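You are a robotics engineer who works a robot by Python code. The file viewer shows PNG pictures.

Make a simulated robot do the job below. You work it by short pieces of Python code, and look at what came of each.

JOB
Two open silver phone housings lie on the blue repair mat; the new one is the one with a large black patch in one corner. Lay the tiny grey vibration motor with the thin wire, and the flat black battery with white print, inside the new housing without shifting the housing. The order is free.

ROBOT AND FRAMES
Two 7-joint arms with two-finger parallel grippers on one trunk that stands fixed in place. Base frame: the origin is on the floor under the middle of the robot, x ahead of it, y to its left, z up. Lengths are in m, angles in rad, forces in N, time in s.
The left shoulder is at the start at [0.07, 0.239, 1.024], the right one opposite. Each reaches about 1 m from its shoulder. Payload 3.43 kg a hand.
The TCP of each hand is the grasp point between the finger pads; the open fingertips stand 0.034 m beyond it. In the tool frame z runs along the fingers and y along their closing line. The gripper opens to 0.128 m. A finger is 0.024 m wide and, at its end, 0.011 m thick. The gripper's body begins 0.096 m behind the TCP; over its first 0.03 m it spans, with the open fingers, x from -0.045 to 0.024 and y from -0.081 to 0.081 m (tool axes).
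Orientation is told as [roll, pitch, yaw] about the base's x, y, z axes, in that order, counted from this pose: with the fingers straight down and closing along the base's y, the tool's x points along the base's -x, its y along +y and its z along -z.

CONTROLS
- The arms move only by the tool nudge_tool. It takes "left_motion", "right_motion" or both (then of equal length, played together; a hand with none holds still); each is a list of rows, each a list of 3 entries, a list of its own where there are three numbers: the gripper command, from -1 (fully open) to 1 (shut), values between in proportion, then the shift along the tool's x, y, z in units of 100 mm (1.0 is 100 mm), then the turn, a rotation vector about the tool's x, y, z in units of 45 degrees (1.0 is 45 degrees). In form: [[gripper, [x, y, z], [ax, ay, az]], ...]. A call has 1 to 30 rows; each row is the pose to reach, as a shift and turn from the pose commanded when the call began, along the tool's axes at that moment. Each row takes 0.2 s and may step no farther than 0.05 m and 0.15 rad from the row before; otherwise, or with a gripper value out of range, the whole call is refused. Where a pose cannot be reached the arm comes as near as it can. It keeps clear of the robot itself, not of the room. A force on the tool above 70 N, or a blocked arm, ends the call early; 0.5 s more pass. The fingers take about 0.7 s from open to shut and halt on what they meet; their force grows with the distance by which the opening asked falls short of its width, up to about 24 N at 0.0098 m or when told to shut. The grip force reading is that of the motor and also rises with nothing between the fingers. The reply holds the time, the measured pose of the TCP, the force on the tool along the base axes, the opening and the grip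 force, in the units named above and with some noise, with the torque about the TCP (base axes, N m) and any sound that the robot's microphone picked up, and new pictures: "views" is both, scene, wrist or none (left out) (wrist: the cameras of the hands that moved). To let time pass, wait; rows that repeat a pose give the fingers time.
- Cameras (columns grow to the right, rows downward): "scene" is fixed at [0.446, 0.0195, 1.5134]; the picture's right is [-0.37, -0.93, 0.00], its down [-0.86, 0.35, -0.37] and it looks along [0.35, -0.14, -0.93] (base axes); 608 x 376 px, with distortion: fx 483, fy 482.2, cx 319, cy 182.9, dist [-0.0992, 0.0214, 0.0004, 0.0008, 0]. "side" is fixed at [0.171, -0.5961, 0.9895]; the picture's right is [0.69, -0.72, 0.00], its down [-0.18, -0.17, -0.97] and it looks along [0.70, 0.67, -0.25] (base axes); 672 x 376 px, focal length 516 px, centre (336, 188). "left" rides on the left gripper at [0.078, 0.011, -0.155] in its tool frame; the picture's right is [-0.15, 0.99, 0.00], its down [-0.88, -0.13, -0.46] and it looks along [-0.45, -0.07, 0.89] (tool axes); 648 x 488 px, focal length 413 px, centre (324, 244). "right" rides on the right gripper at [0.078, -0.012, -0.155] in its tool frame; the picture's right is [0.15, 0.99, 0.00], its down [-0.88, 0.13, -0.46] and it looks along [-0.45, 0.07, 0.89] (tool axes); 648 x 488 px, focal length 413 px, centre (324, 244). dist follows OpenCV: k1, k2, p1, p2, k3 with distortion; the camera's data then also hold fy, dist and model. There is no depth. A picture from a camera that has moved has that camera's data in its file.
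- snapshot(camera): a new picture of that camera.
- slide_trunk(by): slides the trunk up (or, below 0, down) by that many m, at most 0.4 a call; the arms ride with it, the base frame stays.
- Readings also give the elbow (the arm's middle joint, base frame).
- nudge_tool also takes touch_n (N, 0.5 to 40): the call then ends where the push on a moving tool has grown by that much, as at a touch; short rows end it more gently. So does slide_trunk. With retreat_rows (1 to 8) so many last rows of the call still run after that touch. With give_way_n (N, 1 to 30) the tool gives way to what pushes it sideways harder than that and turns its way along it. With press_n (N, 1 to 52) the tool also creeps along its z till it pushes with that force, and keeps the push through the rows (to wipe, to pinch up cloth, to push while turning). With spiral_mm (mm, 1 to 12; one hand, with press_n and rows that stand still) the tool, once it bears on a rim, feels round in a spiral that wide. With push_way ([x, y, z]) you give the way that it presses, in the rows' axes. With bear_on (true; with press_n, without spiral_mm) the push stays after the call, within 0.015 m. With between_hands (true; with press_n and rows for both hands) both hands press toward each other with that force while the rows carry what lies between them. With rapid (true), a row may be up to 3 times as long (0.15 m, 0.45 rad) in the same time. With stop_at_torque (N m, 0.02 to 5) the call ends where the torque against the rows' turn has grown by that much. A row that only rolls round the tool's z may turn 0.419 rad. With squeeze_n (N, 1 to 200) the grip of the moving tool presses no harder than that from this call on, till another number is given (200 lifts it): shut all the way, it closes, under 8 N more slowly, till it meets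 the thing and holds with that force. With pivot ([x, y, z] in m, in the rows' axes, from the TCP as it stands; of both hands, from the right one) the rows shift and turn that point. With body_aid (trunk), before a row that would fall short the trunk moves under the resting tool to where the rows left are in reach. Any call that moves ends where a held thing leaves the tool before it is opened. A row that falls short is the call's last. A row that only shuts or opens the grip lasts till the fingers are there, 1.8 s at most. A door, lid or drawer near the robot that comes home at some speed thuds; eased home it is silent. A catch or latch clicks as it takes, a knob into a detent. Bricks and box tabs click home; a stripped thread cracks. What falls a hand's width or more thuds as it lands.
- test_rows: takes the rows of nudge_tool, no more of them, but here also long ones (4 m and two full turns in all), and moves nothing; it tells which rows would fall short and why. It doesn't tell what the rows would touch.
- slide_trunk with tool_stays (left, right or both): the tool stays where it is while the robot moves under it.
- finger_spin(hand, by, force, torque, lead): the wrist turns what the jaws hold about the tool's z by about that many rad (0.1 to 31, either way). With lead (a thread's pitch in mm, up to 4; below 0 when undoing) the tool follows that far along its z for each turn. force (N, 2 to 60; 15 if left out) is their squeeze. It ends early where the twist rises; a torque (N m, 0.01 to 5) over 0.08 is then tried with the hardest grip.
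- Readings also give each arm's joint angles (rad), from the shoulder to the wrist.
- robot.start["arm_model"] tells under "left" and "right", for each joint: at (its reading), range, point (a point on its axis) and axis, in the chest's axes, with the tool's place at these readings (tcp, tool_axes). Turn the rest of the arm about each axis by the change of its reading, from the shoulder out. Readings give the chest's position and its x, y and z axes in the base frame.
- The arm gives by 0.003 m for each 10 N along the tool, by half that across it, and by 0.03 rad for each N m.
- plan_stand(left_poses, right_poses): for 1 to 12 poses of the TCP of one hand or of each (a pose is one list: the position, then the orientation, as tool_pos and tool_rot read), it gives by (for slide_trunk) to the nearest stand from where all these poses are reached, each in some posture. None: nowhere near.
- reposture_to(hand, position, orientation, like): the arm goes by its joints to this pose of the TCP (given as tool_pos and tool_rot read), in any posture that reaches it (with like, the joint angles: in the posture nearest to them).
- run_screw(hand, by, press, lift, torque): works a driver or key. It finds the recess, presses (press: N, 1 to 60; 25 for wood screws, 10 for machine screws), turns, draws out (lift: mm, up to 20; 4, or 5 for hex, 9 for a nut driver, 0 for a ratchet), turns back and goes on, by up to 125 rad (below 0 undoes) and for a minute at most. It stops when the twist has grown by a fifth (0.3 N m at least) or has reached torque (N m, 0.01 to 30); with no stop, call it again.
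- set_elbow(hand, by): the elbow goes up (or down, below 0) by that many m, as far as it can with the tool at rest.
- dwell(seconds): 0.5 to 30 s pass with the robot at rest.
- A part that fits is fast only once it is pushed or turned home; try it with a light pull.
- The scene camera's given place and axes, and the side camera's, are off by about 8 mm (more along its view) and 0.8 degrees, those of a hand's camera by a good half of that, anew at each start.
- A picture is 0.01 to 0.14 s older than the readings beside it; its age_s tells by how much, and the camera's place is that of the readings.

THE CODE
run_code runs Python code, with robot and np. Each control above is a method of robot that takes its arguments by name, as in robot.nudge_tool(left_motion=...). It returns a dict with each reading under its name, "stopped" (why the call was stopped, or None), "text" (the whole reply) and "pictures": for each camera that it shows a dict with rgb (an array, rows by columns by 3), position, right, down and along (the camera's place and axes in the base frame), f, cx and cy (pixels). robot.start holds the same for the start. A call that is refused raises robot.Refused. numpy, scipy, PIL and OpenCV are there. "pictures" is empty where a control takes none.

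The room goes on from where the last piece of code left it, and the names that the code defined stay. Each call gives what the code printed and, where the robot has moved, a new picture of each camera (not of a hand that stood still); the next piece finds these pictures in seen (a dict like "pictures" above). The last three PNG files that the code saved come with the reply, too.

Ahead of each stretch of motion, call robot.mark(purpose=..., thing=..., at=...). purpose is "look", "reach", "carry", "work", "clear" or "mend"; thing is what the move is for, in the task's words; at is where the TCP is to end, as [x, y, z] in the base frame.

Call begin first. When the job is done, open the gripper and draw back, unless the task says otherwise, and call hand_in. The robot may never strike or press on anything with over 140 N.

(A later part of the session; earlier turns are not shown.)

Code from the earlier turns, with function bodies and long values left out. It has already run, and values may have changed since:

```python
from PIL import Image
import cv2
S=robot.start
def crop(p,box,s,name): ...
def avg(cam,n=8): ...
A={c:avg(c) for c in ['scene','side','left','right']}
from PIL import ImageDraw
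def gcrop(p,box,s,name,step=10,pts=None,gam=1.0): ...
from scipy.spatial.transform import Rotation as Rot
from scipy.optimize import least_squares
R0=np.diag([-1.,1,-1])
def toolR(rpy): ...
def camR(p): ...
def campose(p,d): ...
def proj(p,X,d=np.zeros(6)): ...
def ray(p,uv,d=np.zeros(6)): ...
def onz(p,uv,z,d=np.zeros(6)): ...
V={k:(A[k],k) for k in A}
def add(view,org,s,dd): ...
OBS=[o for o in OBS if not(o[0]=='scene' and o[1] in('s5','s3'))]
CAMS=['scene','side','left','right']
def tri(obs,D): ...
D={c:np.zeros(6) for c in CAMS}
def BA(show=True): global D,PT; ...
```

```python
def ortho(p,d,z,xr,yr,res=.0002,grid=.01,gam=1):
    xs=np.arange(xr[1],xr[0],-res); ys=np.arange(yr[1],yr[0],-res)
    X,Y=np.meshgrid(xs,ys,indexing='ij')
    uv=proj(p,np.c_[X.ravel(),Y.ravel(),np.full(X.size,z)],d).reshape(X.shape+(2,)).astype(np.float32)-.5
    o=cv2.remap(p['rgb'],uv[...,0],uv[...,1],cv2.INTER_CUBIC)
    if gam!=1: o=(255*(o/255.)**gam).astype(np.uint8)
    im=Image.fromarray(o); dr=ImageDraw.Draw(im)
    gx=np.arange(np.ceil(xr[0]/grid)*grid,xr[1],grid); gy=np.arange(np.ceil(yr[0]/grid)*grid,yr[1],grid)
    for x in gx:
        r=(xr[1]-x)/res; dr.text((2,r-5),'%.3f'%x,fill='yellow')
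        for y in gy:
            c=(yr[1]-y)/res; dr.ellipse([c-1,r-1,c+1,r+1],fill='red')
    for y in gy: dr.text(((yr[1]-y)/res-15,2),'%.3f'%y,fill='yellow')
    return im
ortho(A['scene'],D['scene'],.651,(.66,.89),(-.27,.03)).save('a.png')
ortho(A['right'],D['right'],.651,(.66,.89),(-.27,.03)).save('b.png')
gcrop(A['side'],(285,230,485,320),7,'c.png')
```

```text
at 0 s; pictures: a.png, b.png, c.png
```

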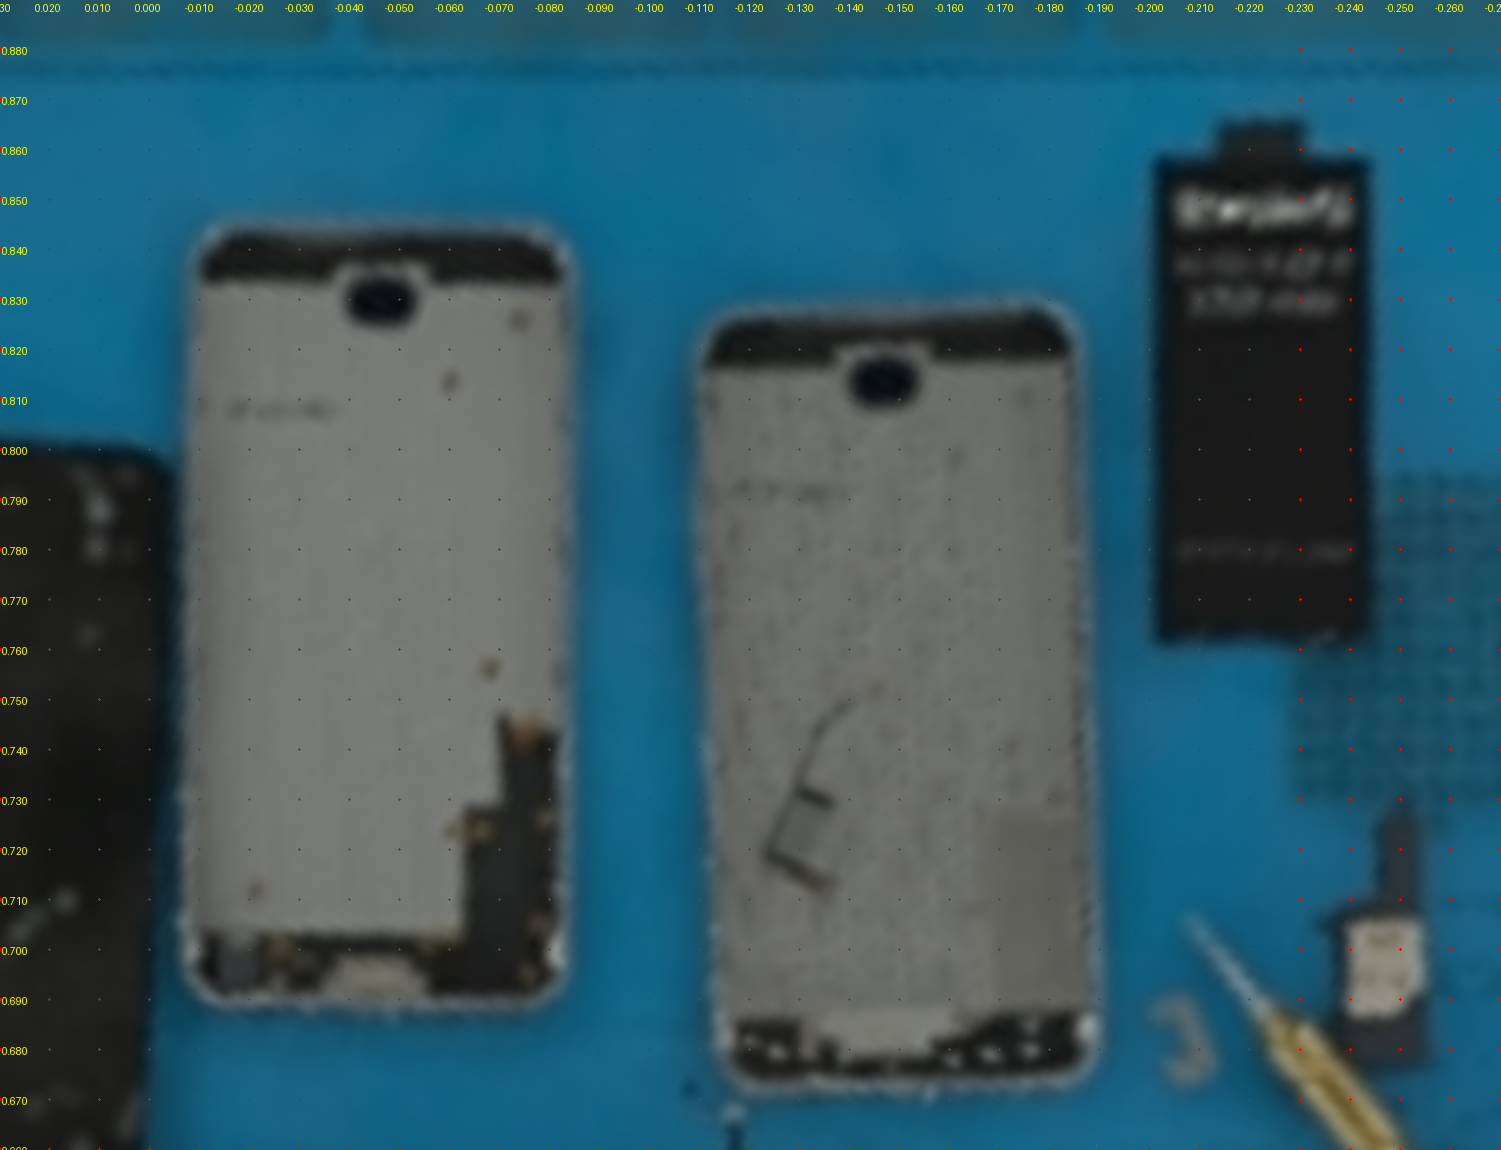

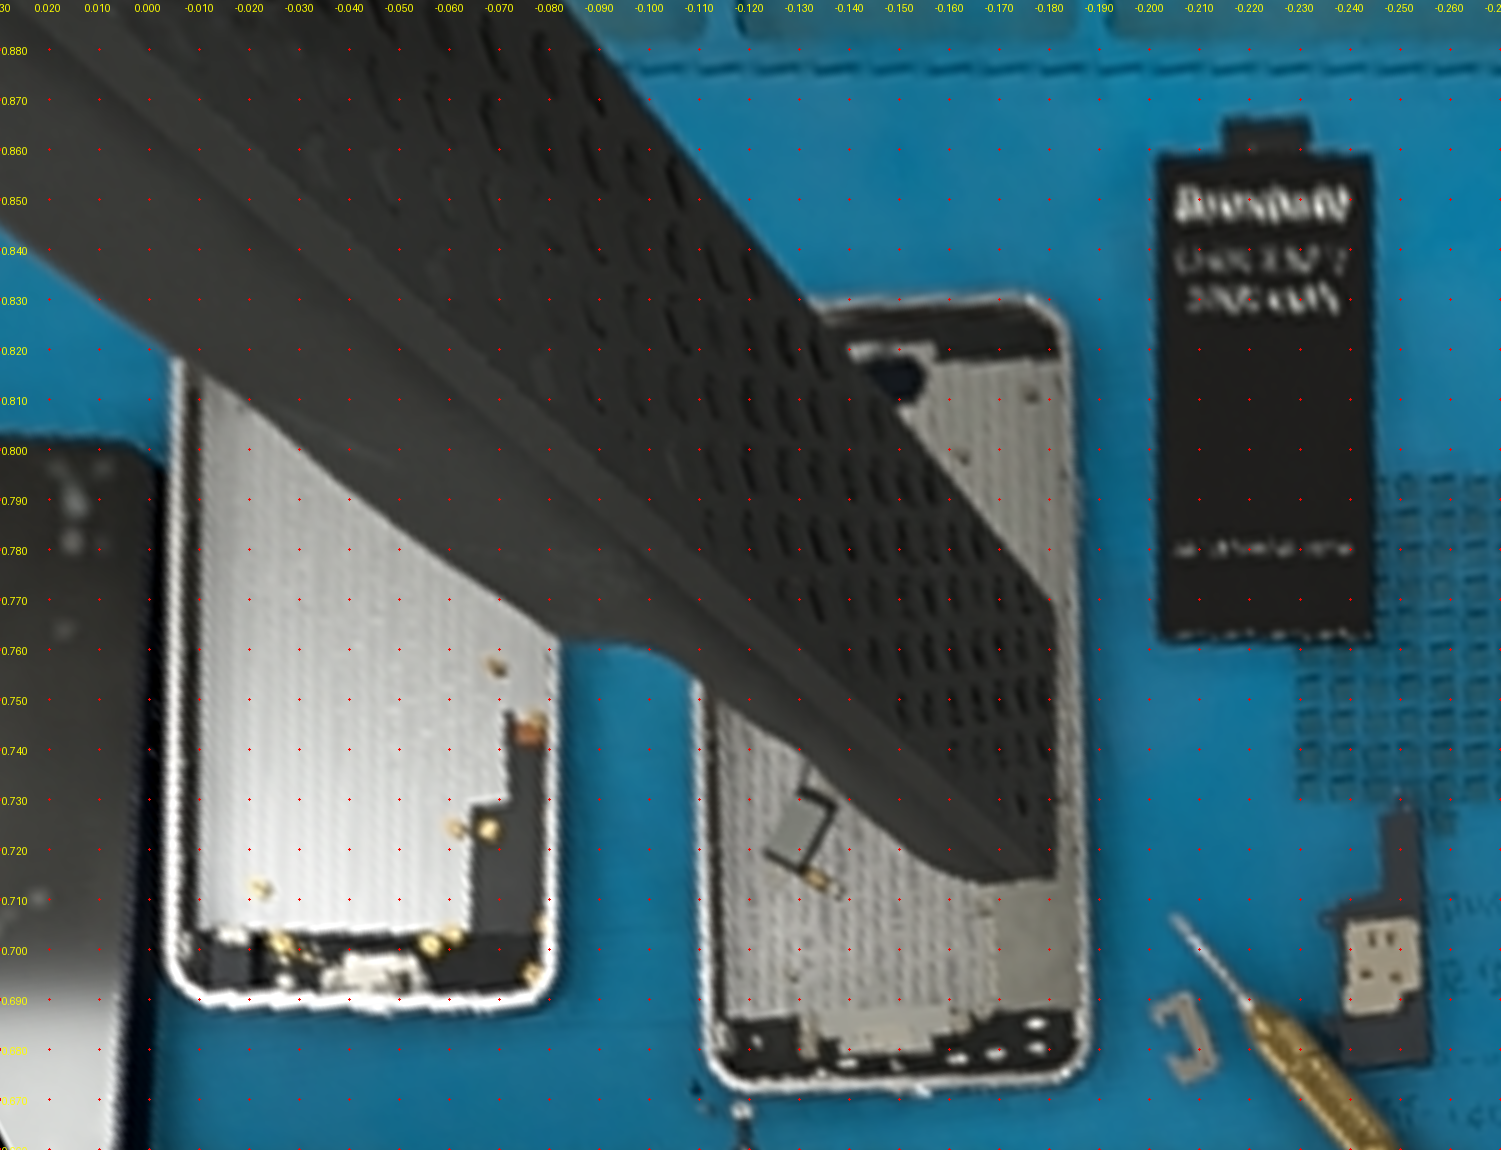

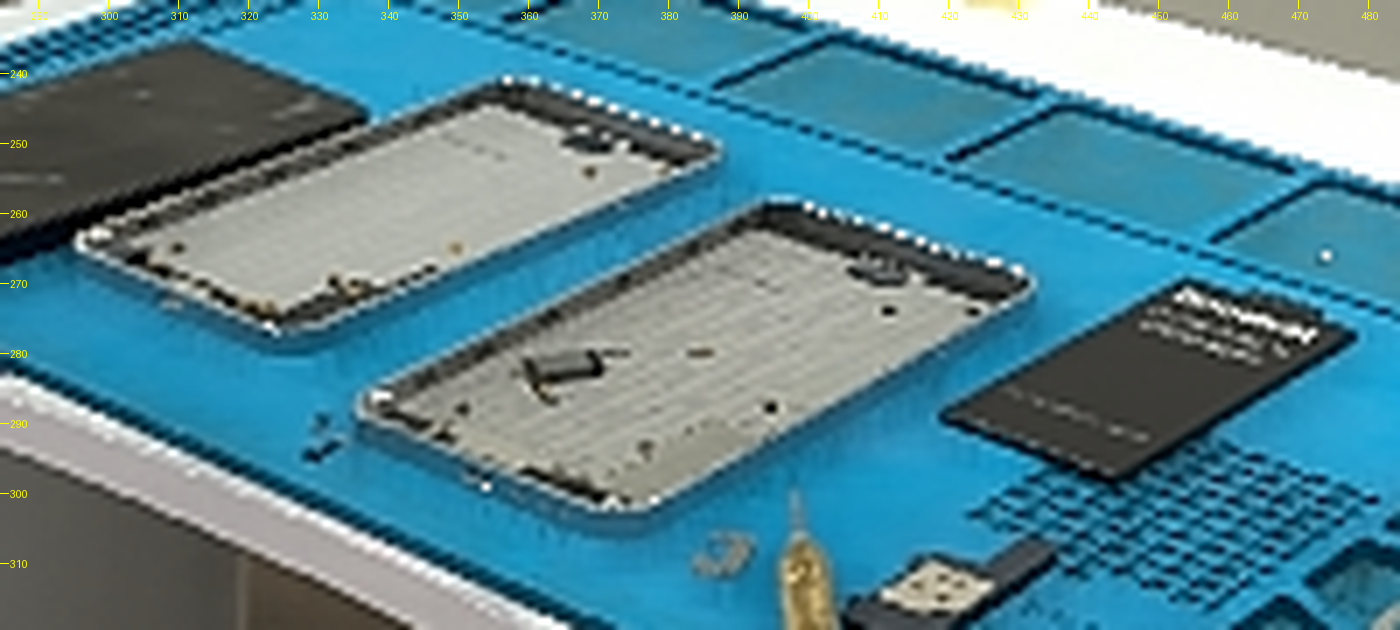

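```python
gcrop(A['side'],(390,20,590,160),7,'a.png',gam=.7)
gcrop(A['right'],(90,160,230,280),8,'b.png',gam=.6)
gcrop(A['right'],(420,195,560,315),8,'c.png',gam=.6)
for hand in ['right','left']:
  for nm,ps in dict(mot=[.719,-.138,.684,0,0,1.08],mot2=[.719,-.138,.684,0,0,1.08-np.pi],motw=[.73,-.135,.684,0,0,-.49],bat=[.81,-.223,.683,0,0,0],batE=[.81,-.223,.683,0,0,1.57],batE2=[.81,-.223,.683,0,0,-1.57],batp=[.757,-.046,.684,0,0,0],batpE=[.765,-.036,.684,0,0,1.57],motp=[.815,-.035,.684,0,0,0],motp2=[.78,-.065,.684,0,0,1.57]).items():
    r=robot.plan_stand(**{hand+'_poses':[ps]}); print(hand,nm,r['text'])
```

```text
right mot by: -0.1
right mot2 by: -0.1
right motw by: -0.1
right bat by: None
right batE by: None
right batE2 by: None
right batp by: -0.1
right batpE by: -0.1
right motp by: None
right motp2 by: None
left mot by: None
left mot2 by: None
left motw by: None
left bat by: None
left batE by: None
left batE2 by: None
left batp by: None
left batpE by: None
left motp by: None
left motp2 by: None
at 0 s; pictures: scene, side, a.png, b.png, c.png
```

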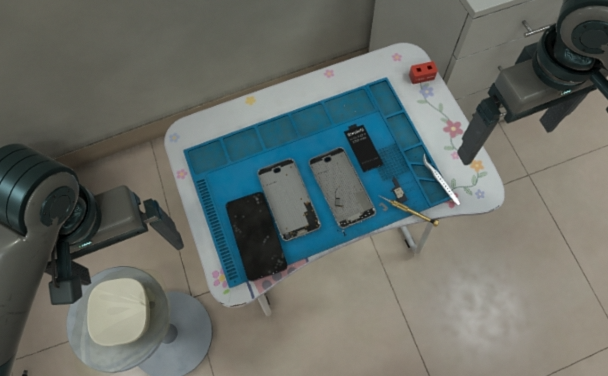

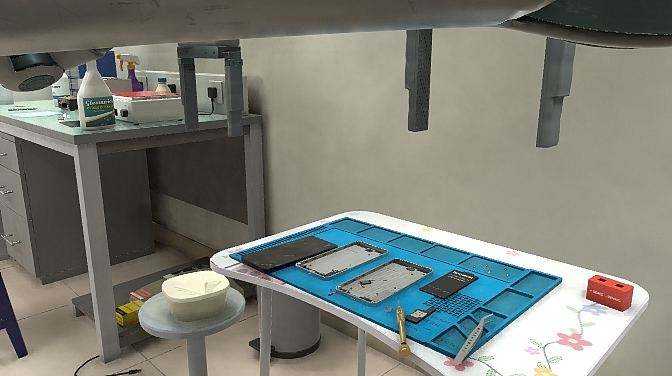

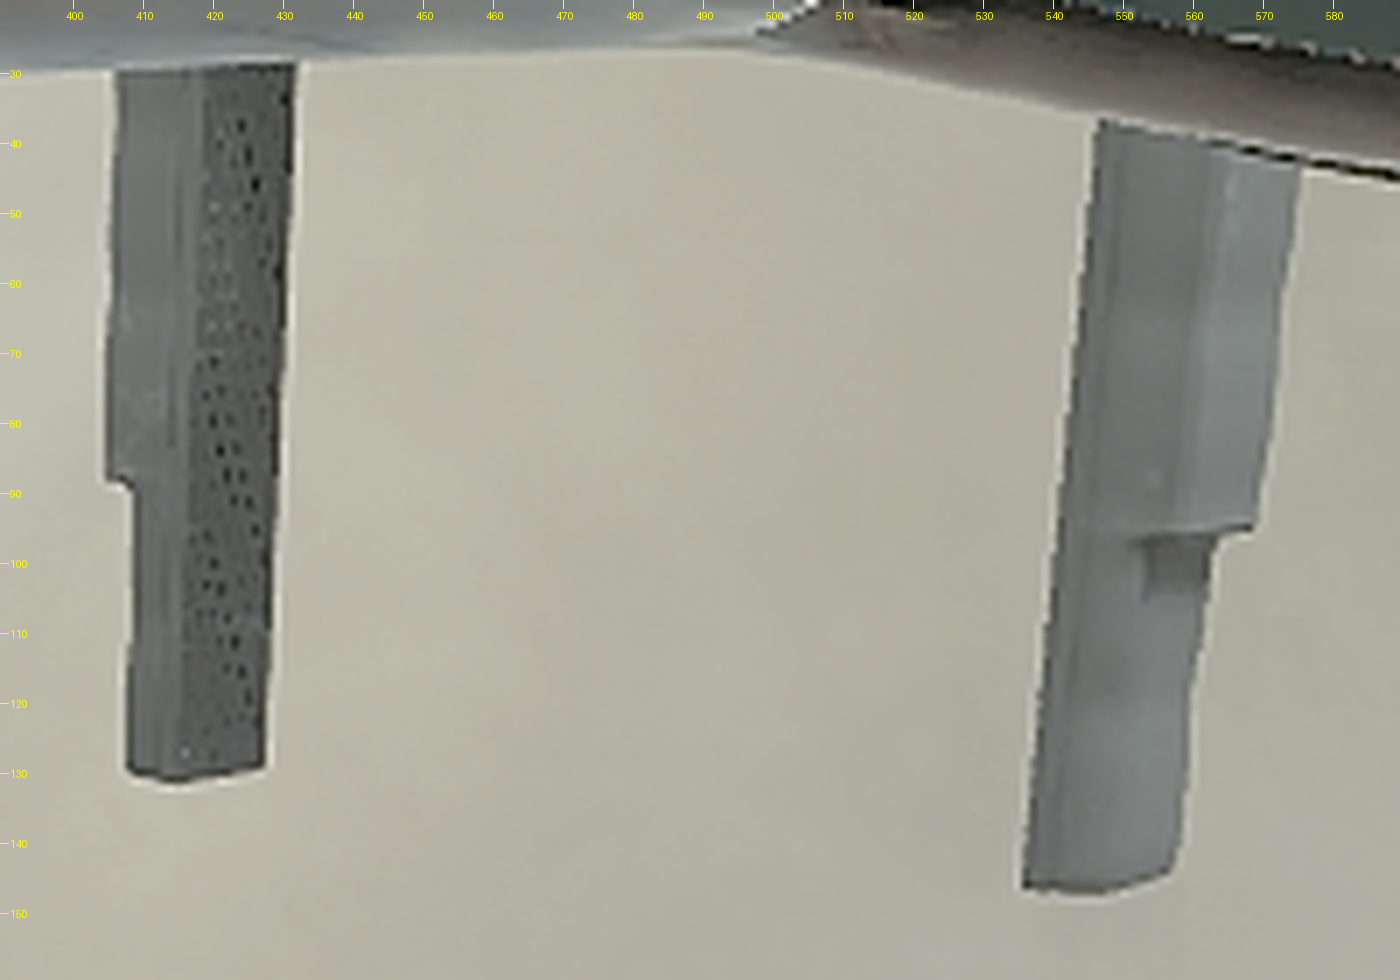

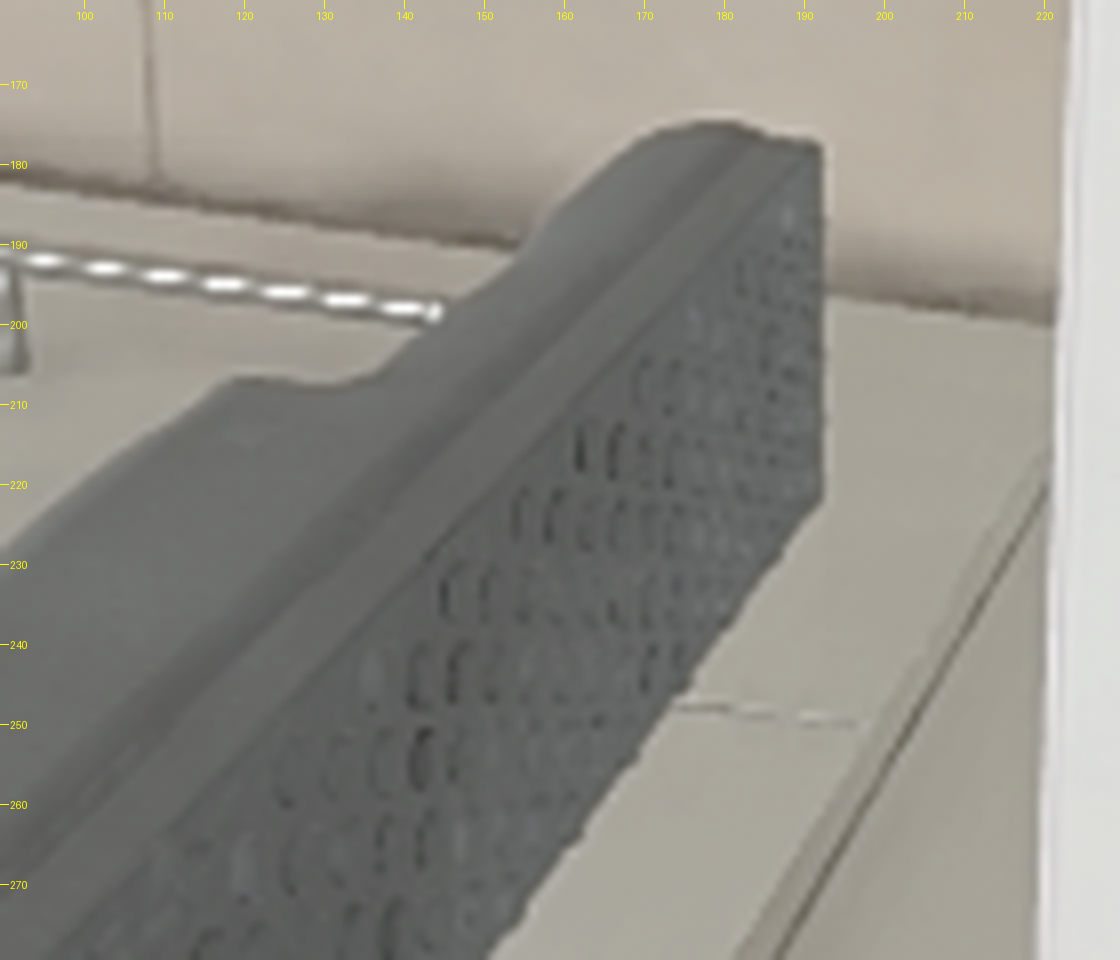

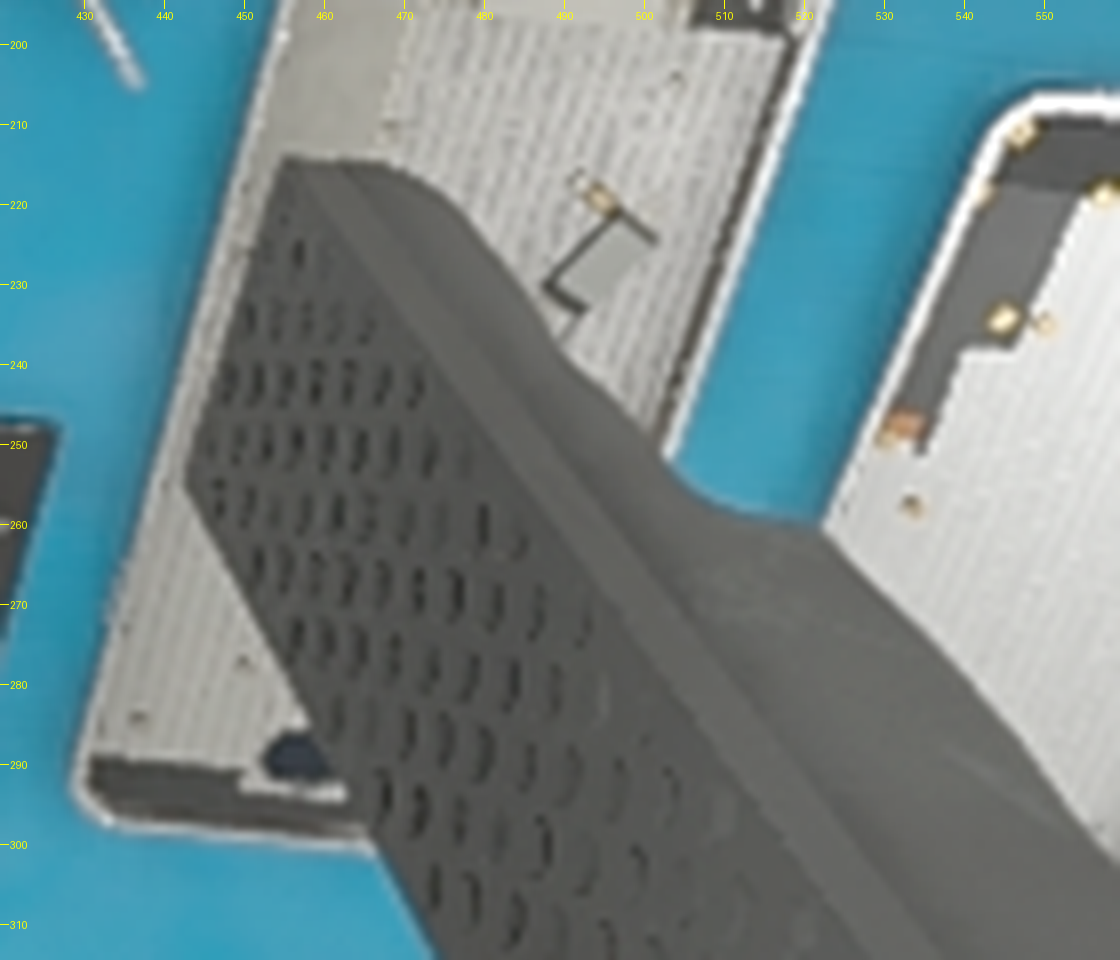

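```python
AM=S['arm_model']['right']
CH=np.array(S['chest position']); CA=np.array(S['chest axes']).T
rng=np.array(AM['range'])
def fk(q,ch=None,pts=False):
    ch=CH if ch is None else ch
    R=np.eye(3);t=np.zeros(3);PP=[]
    for i in range(7):
        a=np.array(AM['axis'][i]);a/=np.linalg.norm(a);p=np.array(AM['point'][i])
        PP.append(ch+CA@(R@p+t))
        Ri=Rot.from_rotvec(a*(q[i]-AM['at'][i])).as_matrix(); ti=p-Ri@p
        t=R@ti+t;R=R@Ri
    out=ch+CA@(R@np.array(AM['tcp'])+t), CA@R@np.array(AM['tool_axes']).T
    return out+(np.array(PP),) if pts else out
q0=np.array(S['right_joint angles']); print(fk(q0,pts=True))
def ik(pos,rpy,q,dz=0):
    Rt=toolR(rpy); ch=CH+[0,0,dz]
    def f(x):
        p,R=fk(x,ch); return np.r_[(p-pos)*1000,Rot.from_matrix(R@Rt.T).as_rotvec()*300,(x-q)*.3]
    s=least_squares(f,np.clip(q,rng[:,0]+.02,rng[:,1]-.02),bounds=(rng[:,0]+.01,rng[:,1]-.01)); return s.x,np.linalg.norm(s.fun[:6])
for dz in [0,-.05,-.1,-.13]:
  for ps in [[.719,-.138,.684,0,0,1.08],[.78,-.223,.683,0,0,0],[.79,-.223,.683,0,0,0],[.80,-.223,.683,0,0,0],[.81,-.223,.683,0,0,0],[.75,-.046,.684,0,0,0],[.78,-.046,.684,0,0,0],[.80,-.046,.684,0,0,0]]:
    q,e=ik(np.array(ps[:3]),ps[3:],q0,dz); print(dz,ps,q.round(2),round(e,2))
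for x in [.78,.79,.795,.8,.805]:
    for pit in [0,-.03,-.06]:
        print(x,pit,robot.plan_stand(right_poses=[[x,-.223,.683,0,pit,0]])['text'],robot.plan_stand(right_poses=[[x,-.05,.683,0,pit,0]])['text'])
```

```text
(array([ 0.63000678, -0.34658062,  0.94376287]), array([[-1.00004306e+00, -4.61506428e-04,  2.43051706e-03],
       [-4.54664311e-04,  1.00000044e+00, -1.06355054e-03],
       [-2.42927318e-03, -1.07283396e-03, -1.00004247e+00]]), array([[ 0.07007122, -0.16461352,  1.02439594],
       [ 0.07005596, -0.24071352,  1.02435028],
       [ 0.15696839, -0.33533245,  1.02781959],
       [ 0.38168289, -0.5354284 ,  1.0486686 ],
       [ 0.47609386, -0.4912825 ,  1.09125954],
       [ 0.62949191, -0.34631839,  1.17977254],
       [ 0.62956907, -0.34633292,  1.12477053]]))
0 [0.719, -0.138, 0.684, 0, 0, 1.08] [ 1.68  0.37 -2.06  1.49 -1.57  1.11 -2.99] 61.3
0 [0.78, -0.223, 0.683, 0, 0, 0] [ 1.35  0.36 -1.38  0.9  -1.8   1.53 -2.62] 0.0
0 [0.79, -0.223, 0.683, 0, 0, 0] [ 1.36  0.33 -1.38  0.83 -1.8   1.52 -2.66] 0.0
0 [0.8, -0.223, 0.683, 0, 0, 0] [ 1.37  0.29 -1.38  0.74 -1.79  1.51 -2.71] 0.0
0 [0.81, -0.223, 0.683, 0, 0, 0] [ 1.38  0.25 -1.39  0.64 -1.79  1.5  -2.77] 0.0
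0 [0.75, -0.046, 0.684, 0, 0, 0] [ 1.35  0.12 -1.4   0.92 -1.83  1.55 -2.36] 0.0
0 [0.78, -0.046, 0.684, 0, 0, 0] [ 1.38  0.03 -1.41  0.68 -1.81  1.52 -2.5 ] 0.0
0 [0.8, -0.046, 0.684, 0, 0, 0] [ 1.4  -0.08 -1.42  0.41 -1.79  1.48 -2.66] 0.0
-0.05 [0.719, -0.138, 0.684, 0, 0, 1.08] [ 1.69  0.41 -1.94  1.52 -1.57  1.24 -2.99] 63.44
-0.05 [0.78, -0.223, 0.683, 0, 0, 0] [ 1.41  0.38 -1.36  0.94 -1.78  1.6  -2.6 ] 0.0
-0.05 [0.79, -0.223, 0.683, 0, 0, 0] [ 1.42  0.35 -1.37  0.87 -1.78  1.59 -2.64] 0.0
-0.05 [0.8, -0.223, 0.683, 0, 0, 0] [ 1.43  0.31 -1.37  0.79 -1.78  1.58 -2.68] 0.0
-0.05 [0.81, -0.223, 0.683, 0, 0, 0] [ 1.44  0.28 -1.38  0.69 -1.77  1.57 -2.74] 0.0
-0.05 [0.75, -0.046, 0.684, 0, 0, 0] [ 1.41  0.14 -1.38  0.96 -1.8   1.62 -2.33] 0.0
-0.05 [0.78, -0.046, 0.684, 0, 0, 0] [ 1.44  0.05 -1.39  0.73 -1.79  1.58 -2.47] 0.0
-0.05 [0.8, -0.046, 0.684, 0, 0, 0] [ 1.46 -0.04 -1.4   0.5  -1.78  1.56 -2.6 ] 0.0
-0.1 [0.719, -0.138, 0.684, 0, 0, 1.08] [ 1.7   0.43 -1.8   1.53 -1.57  1.38 -2.99] 66.09
-0.1 [0.78, -0.223, 0.683, 0, 0, 0] [ 1.47  0.38 -1.35  0.96 -1.75  1.67 -2.59] 0.0
-0.1 [0.79, -0.223, 0.683, 0, 0, 0] [ 1.48  0.35 -1.35  0.89 -1.76  1.66 -2.63] 0.0
-0.1 [0.8, -0.223, 0.683, 0, 0, 0] [ 1.49  0.32 -1.36  0.81 -1.76  1.65 -2.67] 0.0
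-0.1 [0.81, -0.223, 0.683, 0, 0, 0] [ 1.5   0.28 -1.36  0.71 -1.76  1.64 -2.72] 0.0
-0.1 [0.75, -0.046, 0.684, 0, 0, 0] [ 1.47  0.14 -1.36  0.98 -1.76  1.68 -2.32] 0.0
-0.1 [0.78, -0.046, 0.684, 0, 0, 0] [ 1.5   0.06 -1.37  0.75 -1.76  1.65 -2.46] 0.0
-0.1 [0.8, -0.046, 0.684, 0, 0, 0] [ 1.52 -0.03 -1.38  0.53 -1.76  1.62 -2.59] 0.0
-0.13 [0.719, -0.138, 0.684, 0, 0, 1.08] [ 1.7   0.44 -1.72  1.53 -1.57  1.46 -2.99] 67.85
-0.13 [0.78, -0.223, 0.683, 0, 0, 0] [ 1.51  0.38 -1.34  0.96 -1.74  1.71 -2.59] 0.0
-0.13 [0.79, -0.223, 0.683, 0, 0, 0] [ 1.52  0.35 -1.34  0.88 -1.74  1.7  -2.63] 0.0
-0.13 [0.8, -0.223, 0.683, 0, 0, 0] [ 1.53  0.32 -1.35  0.8  -1.74  1.69 -2.67] 0.0
-0.13 [0.81, -0.223, 0.683, 0, 0, 0] [ 1.54  0.28 -1.36  0.71 -1.75  1.68 -2.73] 0.0
-0.13 [0.75, -0.046, 0.684, 0, 0, 0] [ 1.51  0.14 -1.35  0.97 -1.74  1.72 -2.32] 0.0
-0.13 [0.78, -0.046, 0.684, 0, 0, 0] [ 1.54  0.05 -1.36  0.75 -1.75  1.69 -2.46] 0.0
-0.13 [0.8, -0.046, 0.684, 0, 0, 0] [ 1.56 -0.03 -1.38  0.53 -1.75  1.66 -2.59] 0.0
0.78 0 by: -0.1 by: None
0.78 -0.03 by: -0.1 by: -0.1
0.78 -0.06 by: -0.1 by: -0.1
0.79 0 by: -0.1 by: None
0.79 -0.03 by: -0.1 by: None
0.79 -0.06 by: -0.1 by: None
0.795 0 by: -0.1 by: None
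0.795 -0.03 by: -0.1 by: None
0.795 -0.06 by: -0.1 by: None
0.8 0 by: None by: None
0.8 -0.03 by: -0.1 by: None
0.8 -0.06 by: -0.1 by: None
0.805 0 by: None by: None
0.805 -0.03 by: -0.1 by: None
0.805 -0.06 by: -0.1 by: None
at 0 s; pictures: scene, side
```

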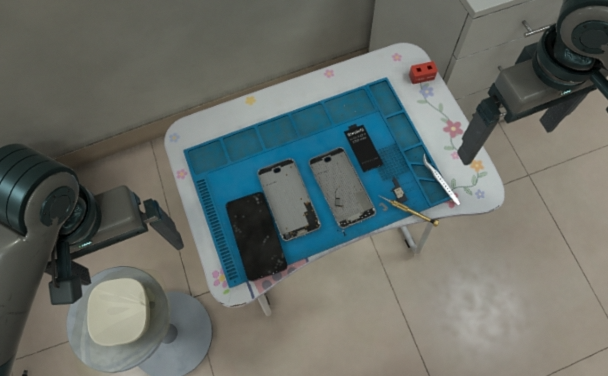

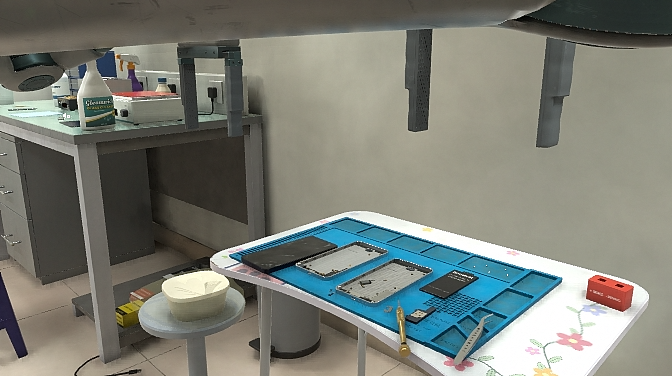

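```python
pR=np.array(S['right_tool_pos']);RR=toolR(S['right_tool_rot'])
print(pR,S['right_tool_rot'])
for l,uv in [((.012,-.064,.034),(192.75,178.4)),((-.012,-.064,.034),(193,222.25)),((.012,.064,.034),(455.4,214.6)),((-.012,.064,.034),(443,255))]:
    X=pR+RR@l; c,v=ray(A['right'],uv,D['right']); c=RR.T@(c-pR); v=RR.T@v
    print(l,uv,proj(A['right'],X).round(1),proj(A['right'],X,D['right']).round(1),(c+v*(.034-c[2])/v[2]).round(4))
for l,uv in [((.012,.064,.034),(390+182/7,20+783/7)),((-.012,.064,.034),(390+266/7,20+768/7)),((.012,-.064,.034),(390+1022/7,20+888/7))]:
    X=pR+RR@l; print(l,np.round(uv,1),proj(A['side'],X).round(1),proj(A['side'],X,D['side']).round(1))
print(RR.T@(A['right']['position']-pR), RR.T@camR(A['right']))
gcrop(A['left'],(150,180,250,280),8,'a.png',gam=.6)
gcrop(A['left'],(420,150,520,250),8,'b.png',gam=.6)
gcrop(A['side'],(170,80,260,150),10,'c.png',gam=.7)
```

```text
[ 0.6334 -0.3465  0.9403] [0.001, 0.002, -0.002]
(0.012, -0.064, 0.034) (192.75, 178.4) [[193.5 167.1]] [[194.1 176. ]] [ 0.0107 -0.0646  0.034 ]
(-0.012, -0.064, 0.034) (193, 222.25) [[193.3 213.9]] [[193.8 221.9]] [-0.0123 -0.0644  0.034 ]
(0.012, 0.064, 0.034) (455.4, 214.6) [[458.  204.8]] [[455.7 212.9]] [0.0111 0.0641 0.034 ]
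(-0.012, 0.064, 0.034) (443, 255) [[444.3 247.8]] [[442.4 255.3]] [-0.0118  0.0643  0.034 ]
(0.012, 0.064, 0.034) [416.  131.9] [[415.6 136.3]] [[416.  131.6]]
(-0.012, 0.064, 0.034) [428.  129.7] [[428.5 134. ]] [[429.  129.3]]
(0.012, -0.064, 0.034) [536.  146.9] [[534.2 151.6]] [[535.7 146.6]]
[ 0.07688629 -0.01139862 -0.15455801] [[ 0.1468084  -0.87968441 -0.45233023]
 [ 0.98916234  0.13161018  0.06508944]
 [ 0.0022731  -0.4569837   0.88947216]]
at 0 s; pictures: a.png, b.png, c.png
```

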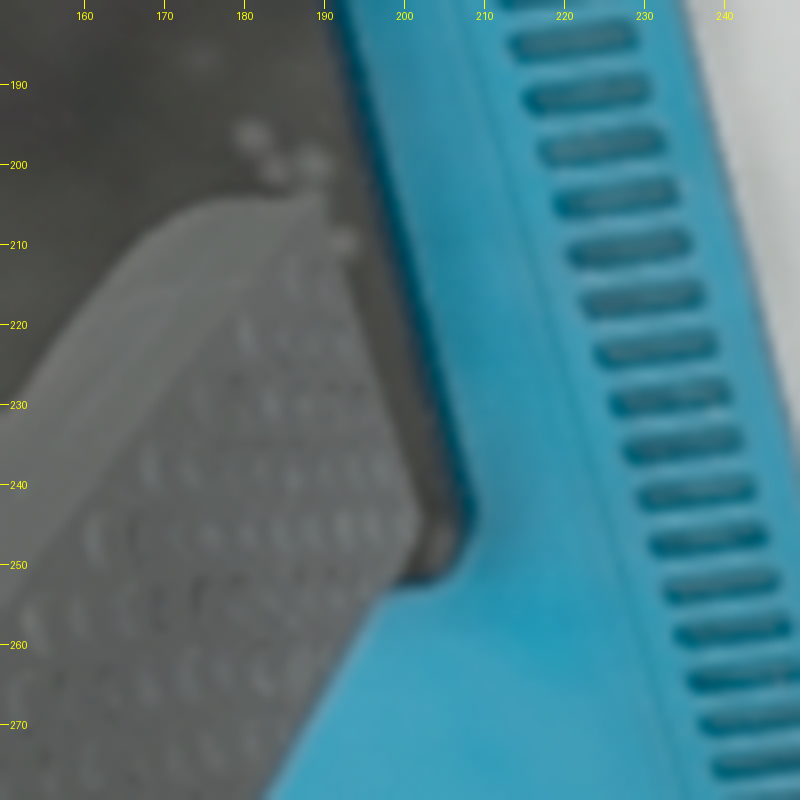

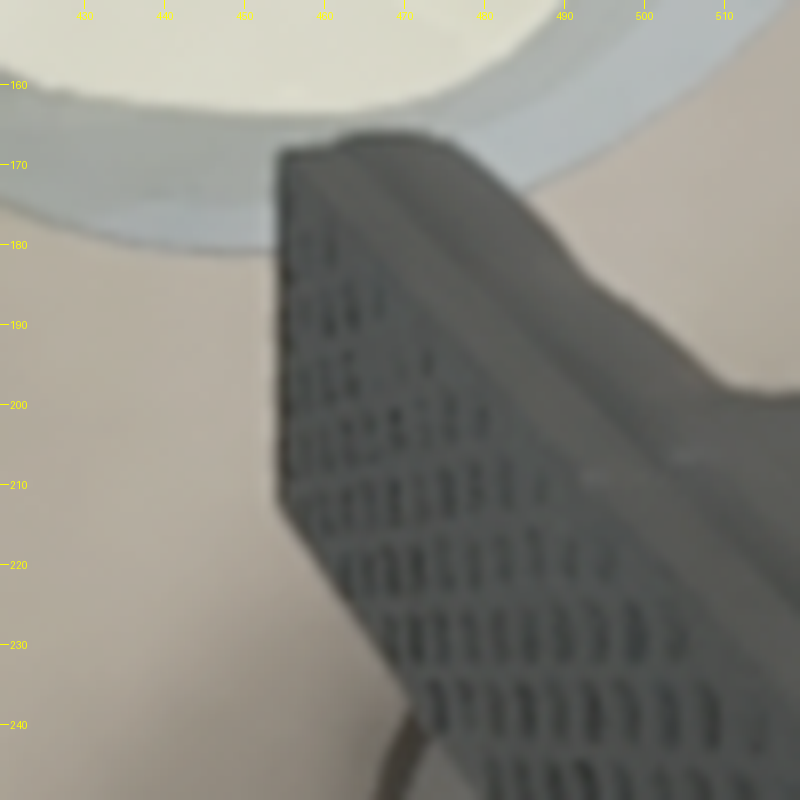

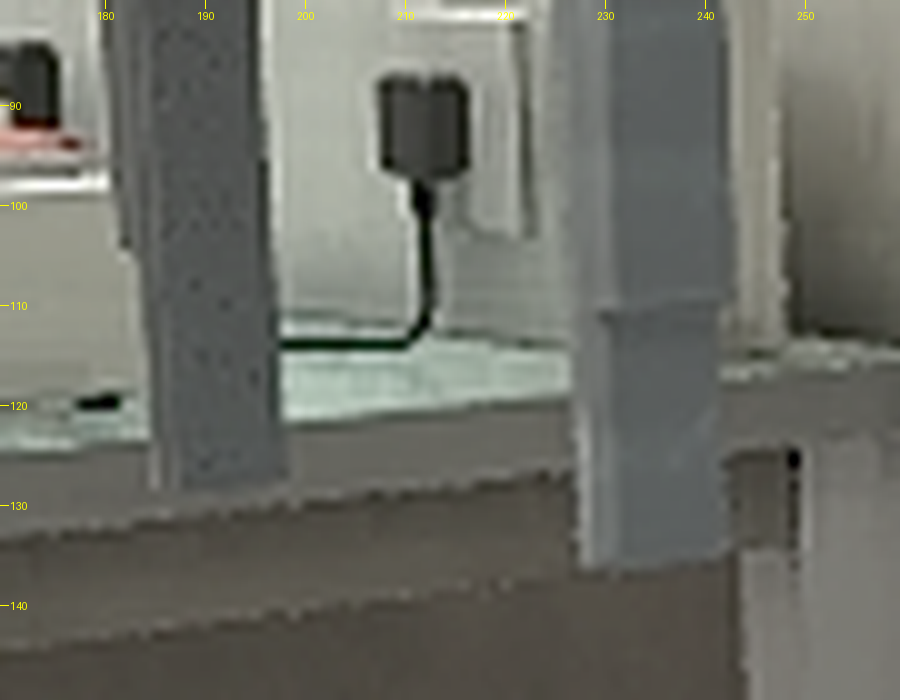

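```python
CMD=dict(p=pR.copy(),R=toolR([0,0,0]),w=.128)
def gv(w): return float(np.clip(1-2*w/.128,-1,1))
def row(p,R,w):
    return [gv(w),(CMD['R'].T@(np.array(p)-CMD['p'])/.1).tolist(),(Rot.from_matrix(CMD['R'].T@R).as_rotvec()/(np.pi/4)).tolist()]
def T(poses):
    r=robot.test_rows(right_motion=[row(p[:3],toolR(p[3:]),.03) for p in poses]); print(r['text'])
T([[.719,-.138,.73,0,0,-2.06],[.719,-.138,.683,0,0,-2.06],[.719,-.138,.71,0,0,-2.06],[.8075,-.034,.70,0,0,-3.1],[.8075,-.034,.683,0,0,-3.1]])
T([[.719,-.138,.73,0,0,-2.06],[.719,-.138,.683,0,0,-2.06],[.719,-.138,.71,0,0,-2.06],[.72,-.045,.70,0,0,0],[.72,-.045,.683,0,0,0],[.72,-.045,.72,0,0,0],[.81,-.223,.72,0,0,0],[.81,-.223,.682,0,0,0],[.81,-.223,.71,0,0,0],[.78,-.046,.71,0,0,0],[.78,-.046,.683,0,0,0]])
```

```text
right hand would fall short: row 4, 5 (row 4: the arm is stretched; short by 0.004 m and 0.017 rad; the last pose is in reach with the trunk moved by -0.05 m; with body_aid the robot looks for a place from which the rows are in reach)
every row is in reach
at 0 s; pictures: scene, side
```

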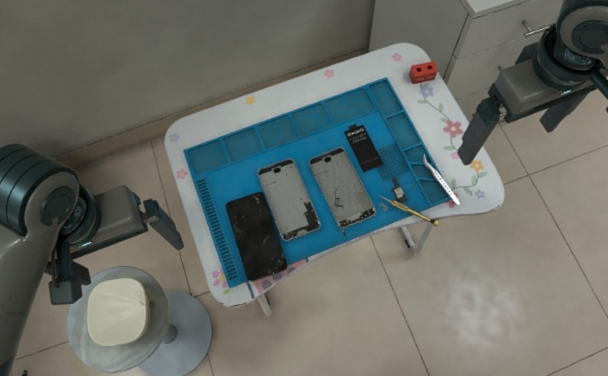

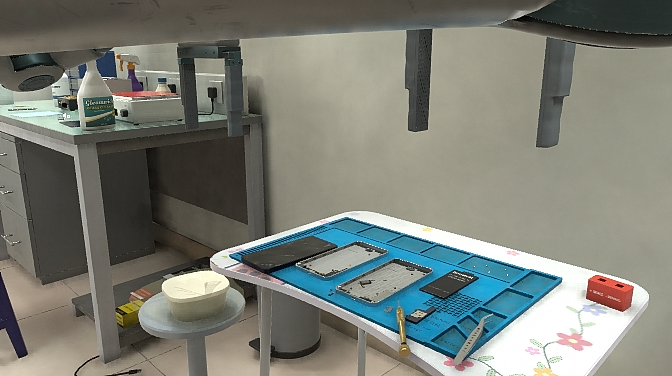

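```python
def show(r):
    print({k:r[k] for k in r if k.startswith('right_') or k in('stopped','t','chest position') or 'sound' in k})
def sm(s): return s*s*(3-2*s)
def play(P_,R_,W_,**kw):
    global LAST
    r=robot.nudge_tool(right_motion=[row(p,R,w) for p,R,w in zip(P_,R_,W_)],**kw); LAST=r
    if r['stopped']: CMD.update(p=np.array(r['right_tool_pos']),R=R_[-1],w=W_[-1]); print(r['text'])
    else: CMD.update(p=np.array(P_[-1],float),R=R_[-1],w=W_[-1]); show(r)
    return r
def go(p,rpy=None,w=None,n=10,ctrl=None,lin=False,**kw):
    p=np.array(p,float);p0=CMD['p'];R0_=CMD['R'];w0=CMD['w']; w=w0 if w is None else w
    R1=R0_ if rpy is None else toolR(rpy); rv=Rot.from_matrix(R1@R0_.T).as_rotvec()
    ss=[(i/n if lin else sm(i/n)) for i in range(1,n+1)]
    cp=[p0]+[np.array(c,float) for c in (ctrl or [])]+[p]
    def bez(s):
        q=cp
        while len(q)>1: q=[a*(1-s)+b*s for a,b in zip(q,q[1:])]
        return q[0]
    return play([bez(s) for s in ss],[Rot.from_rotvec(rv*s).as_matrix()@R0_ for s in ss],[w0+(w-w0)*s for s in ss],**kw)
robot.mark(purpose='reach',thing='vibration motor',at=[.719,-.138,.683])
r=go([.719,-.138,.710],[0,0,-2.06],.022,n=22,ctrl=[[.719,-.138,.80]])
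W1=avg('right'); r1=r
gcrop(W1,(0,0,648,400),2.2,'a.png',step=20)
gcrop(W1,(250,110,420,260),8,'b.png')
ortho(W1,D['right'],.650,(.67,.85),(-.19,0),res=.00015).save('c.png')
```

```text
{'stopped': None, 't': 5.7, 'right_tool_pos': [0.7196, -0.1367, 0.7118], 'right_tool_rot': [-0.004, -0.003, -2.058], 'right_force': [-0.4, -0.6, -0.7], 'right_wrist_torque': [0.0, -0.03, 0.01], 'right_grip_width': 0.0215, 'right_finger_force': 0.1, 'right_joint angles': [1.442, 0.393, -1.539, 1.262, -1.679, 1.518, -0.211], 'right_elbow': [0.4749, -0.3716, 0.9733], 'chest position': [0.0043, 0.001, 1.0237]}
at 6 s; pictures: scene, right, side, a.png, b.png, c.png
```

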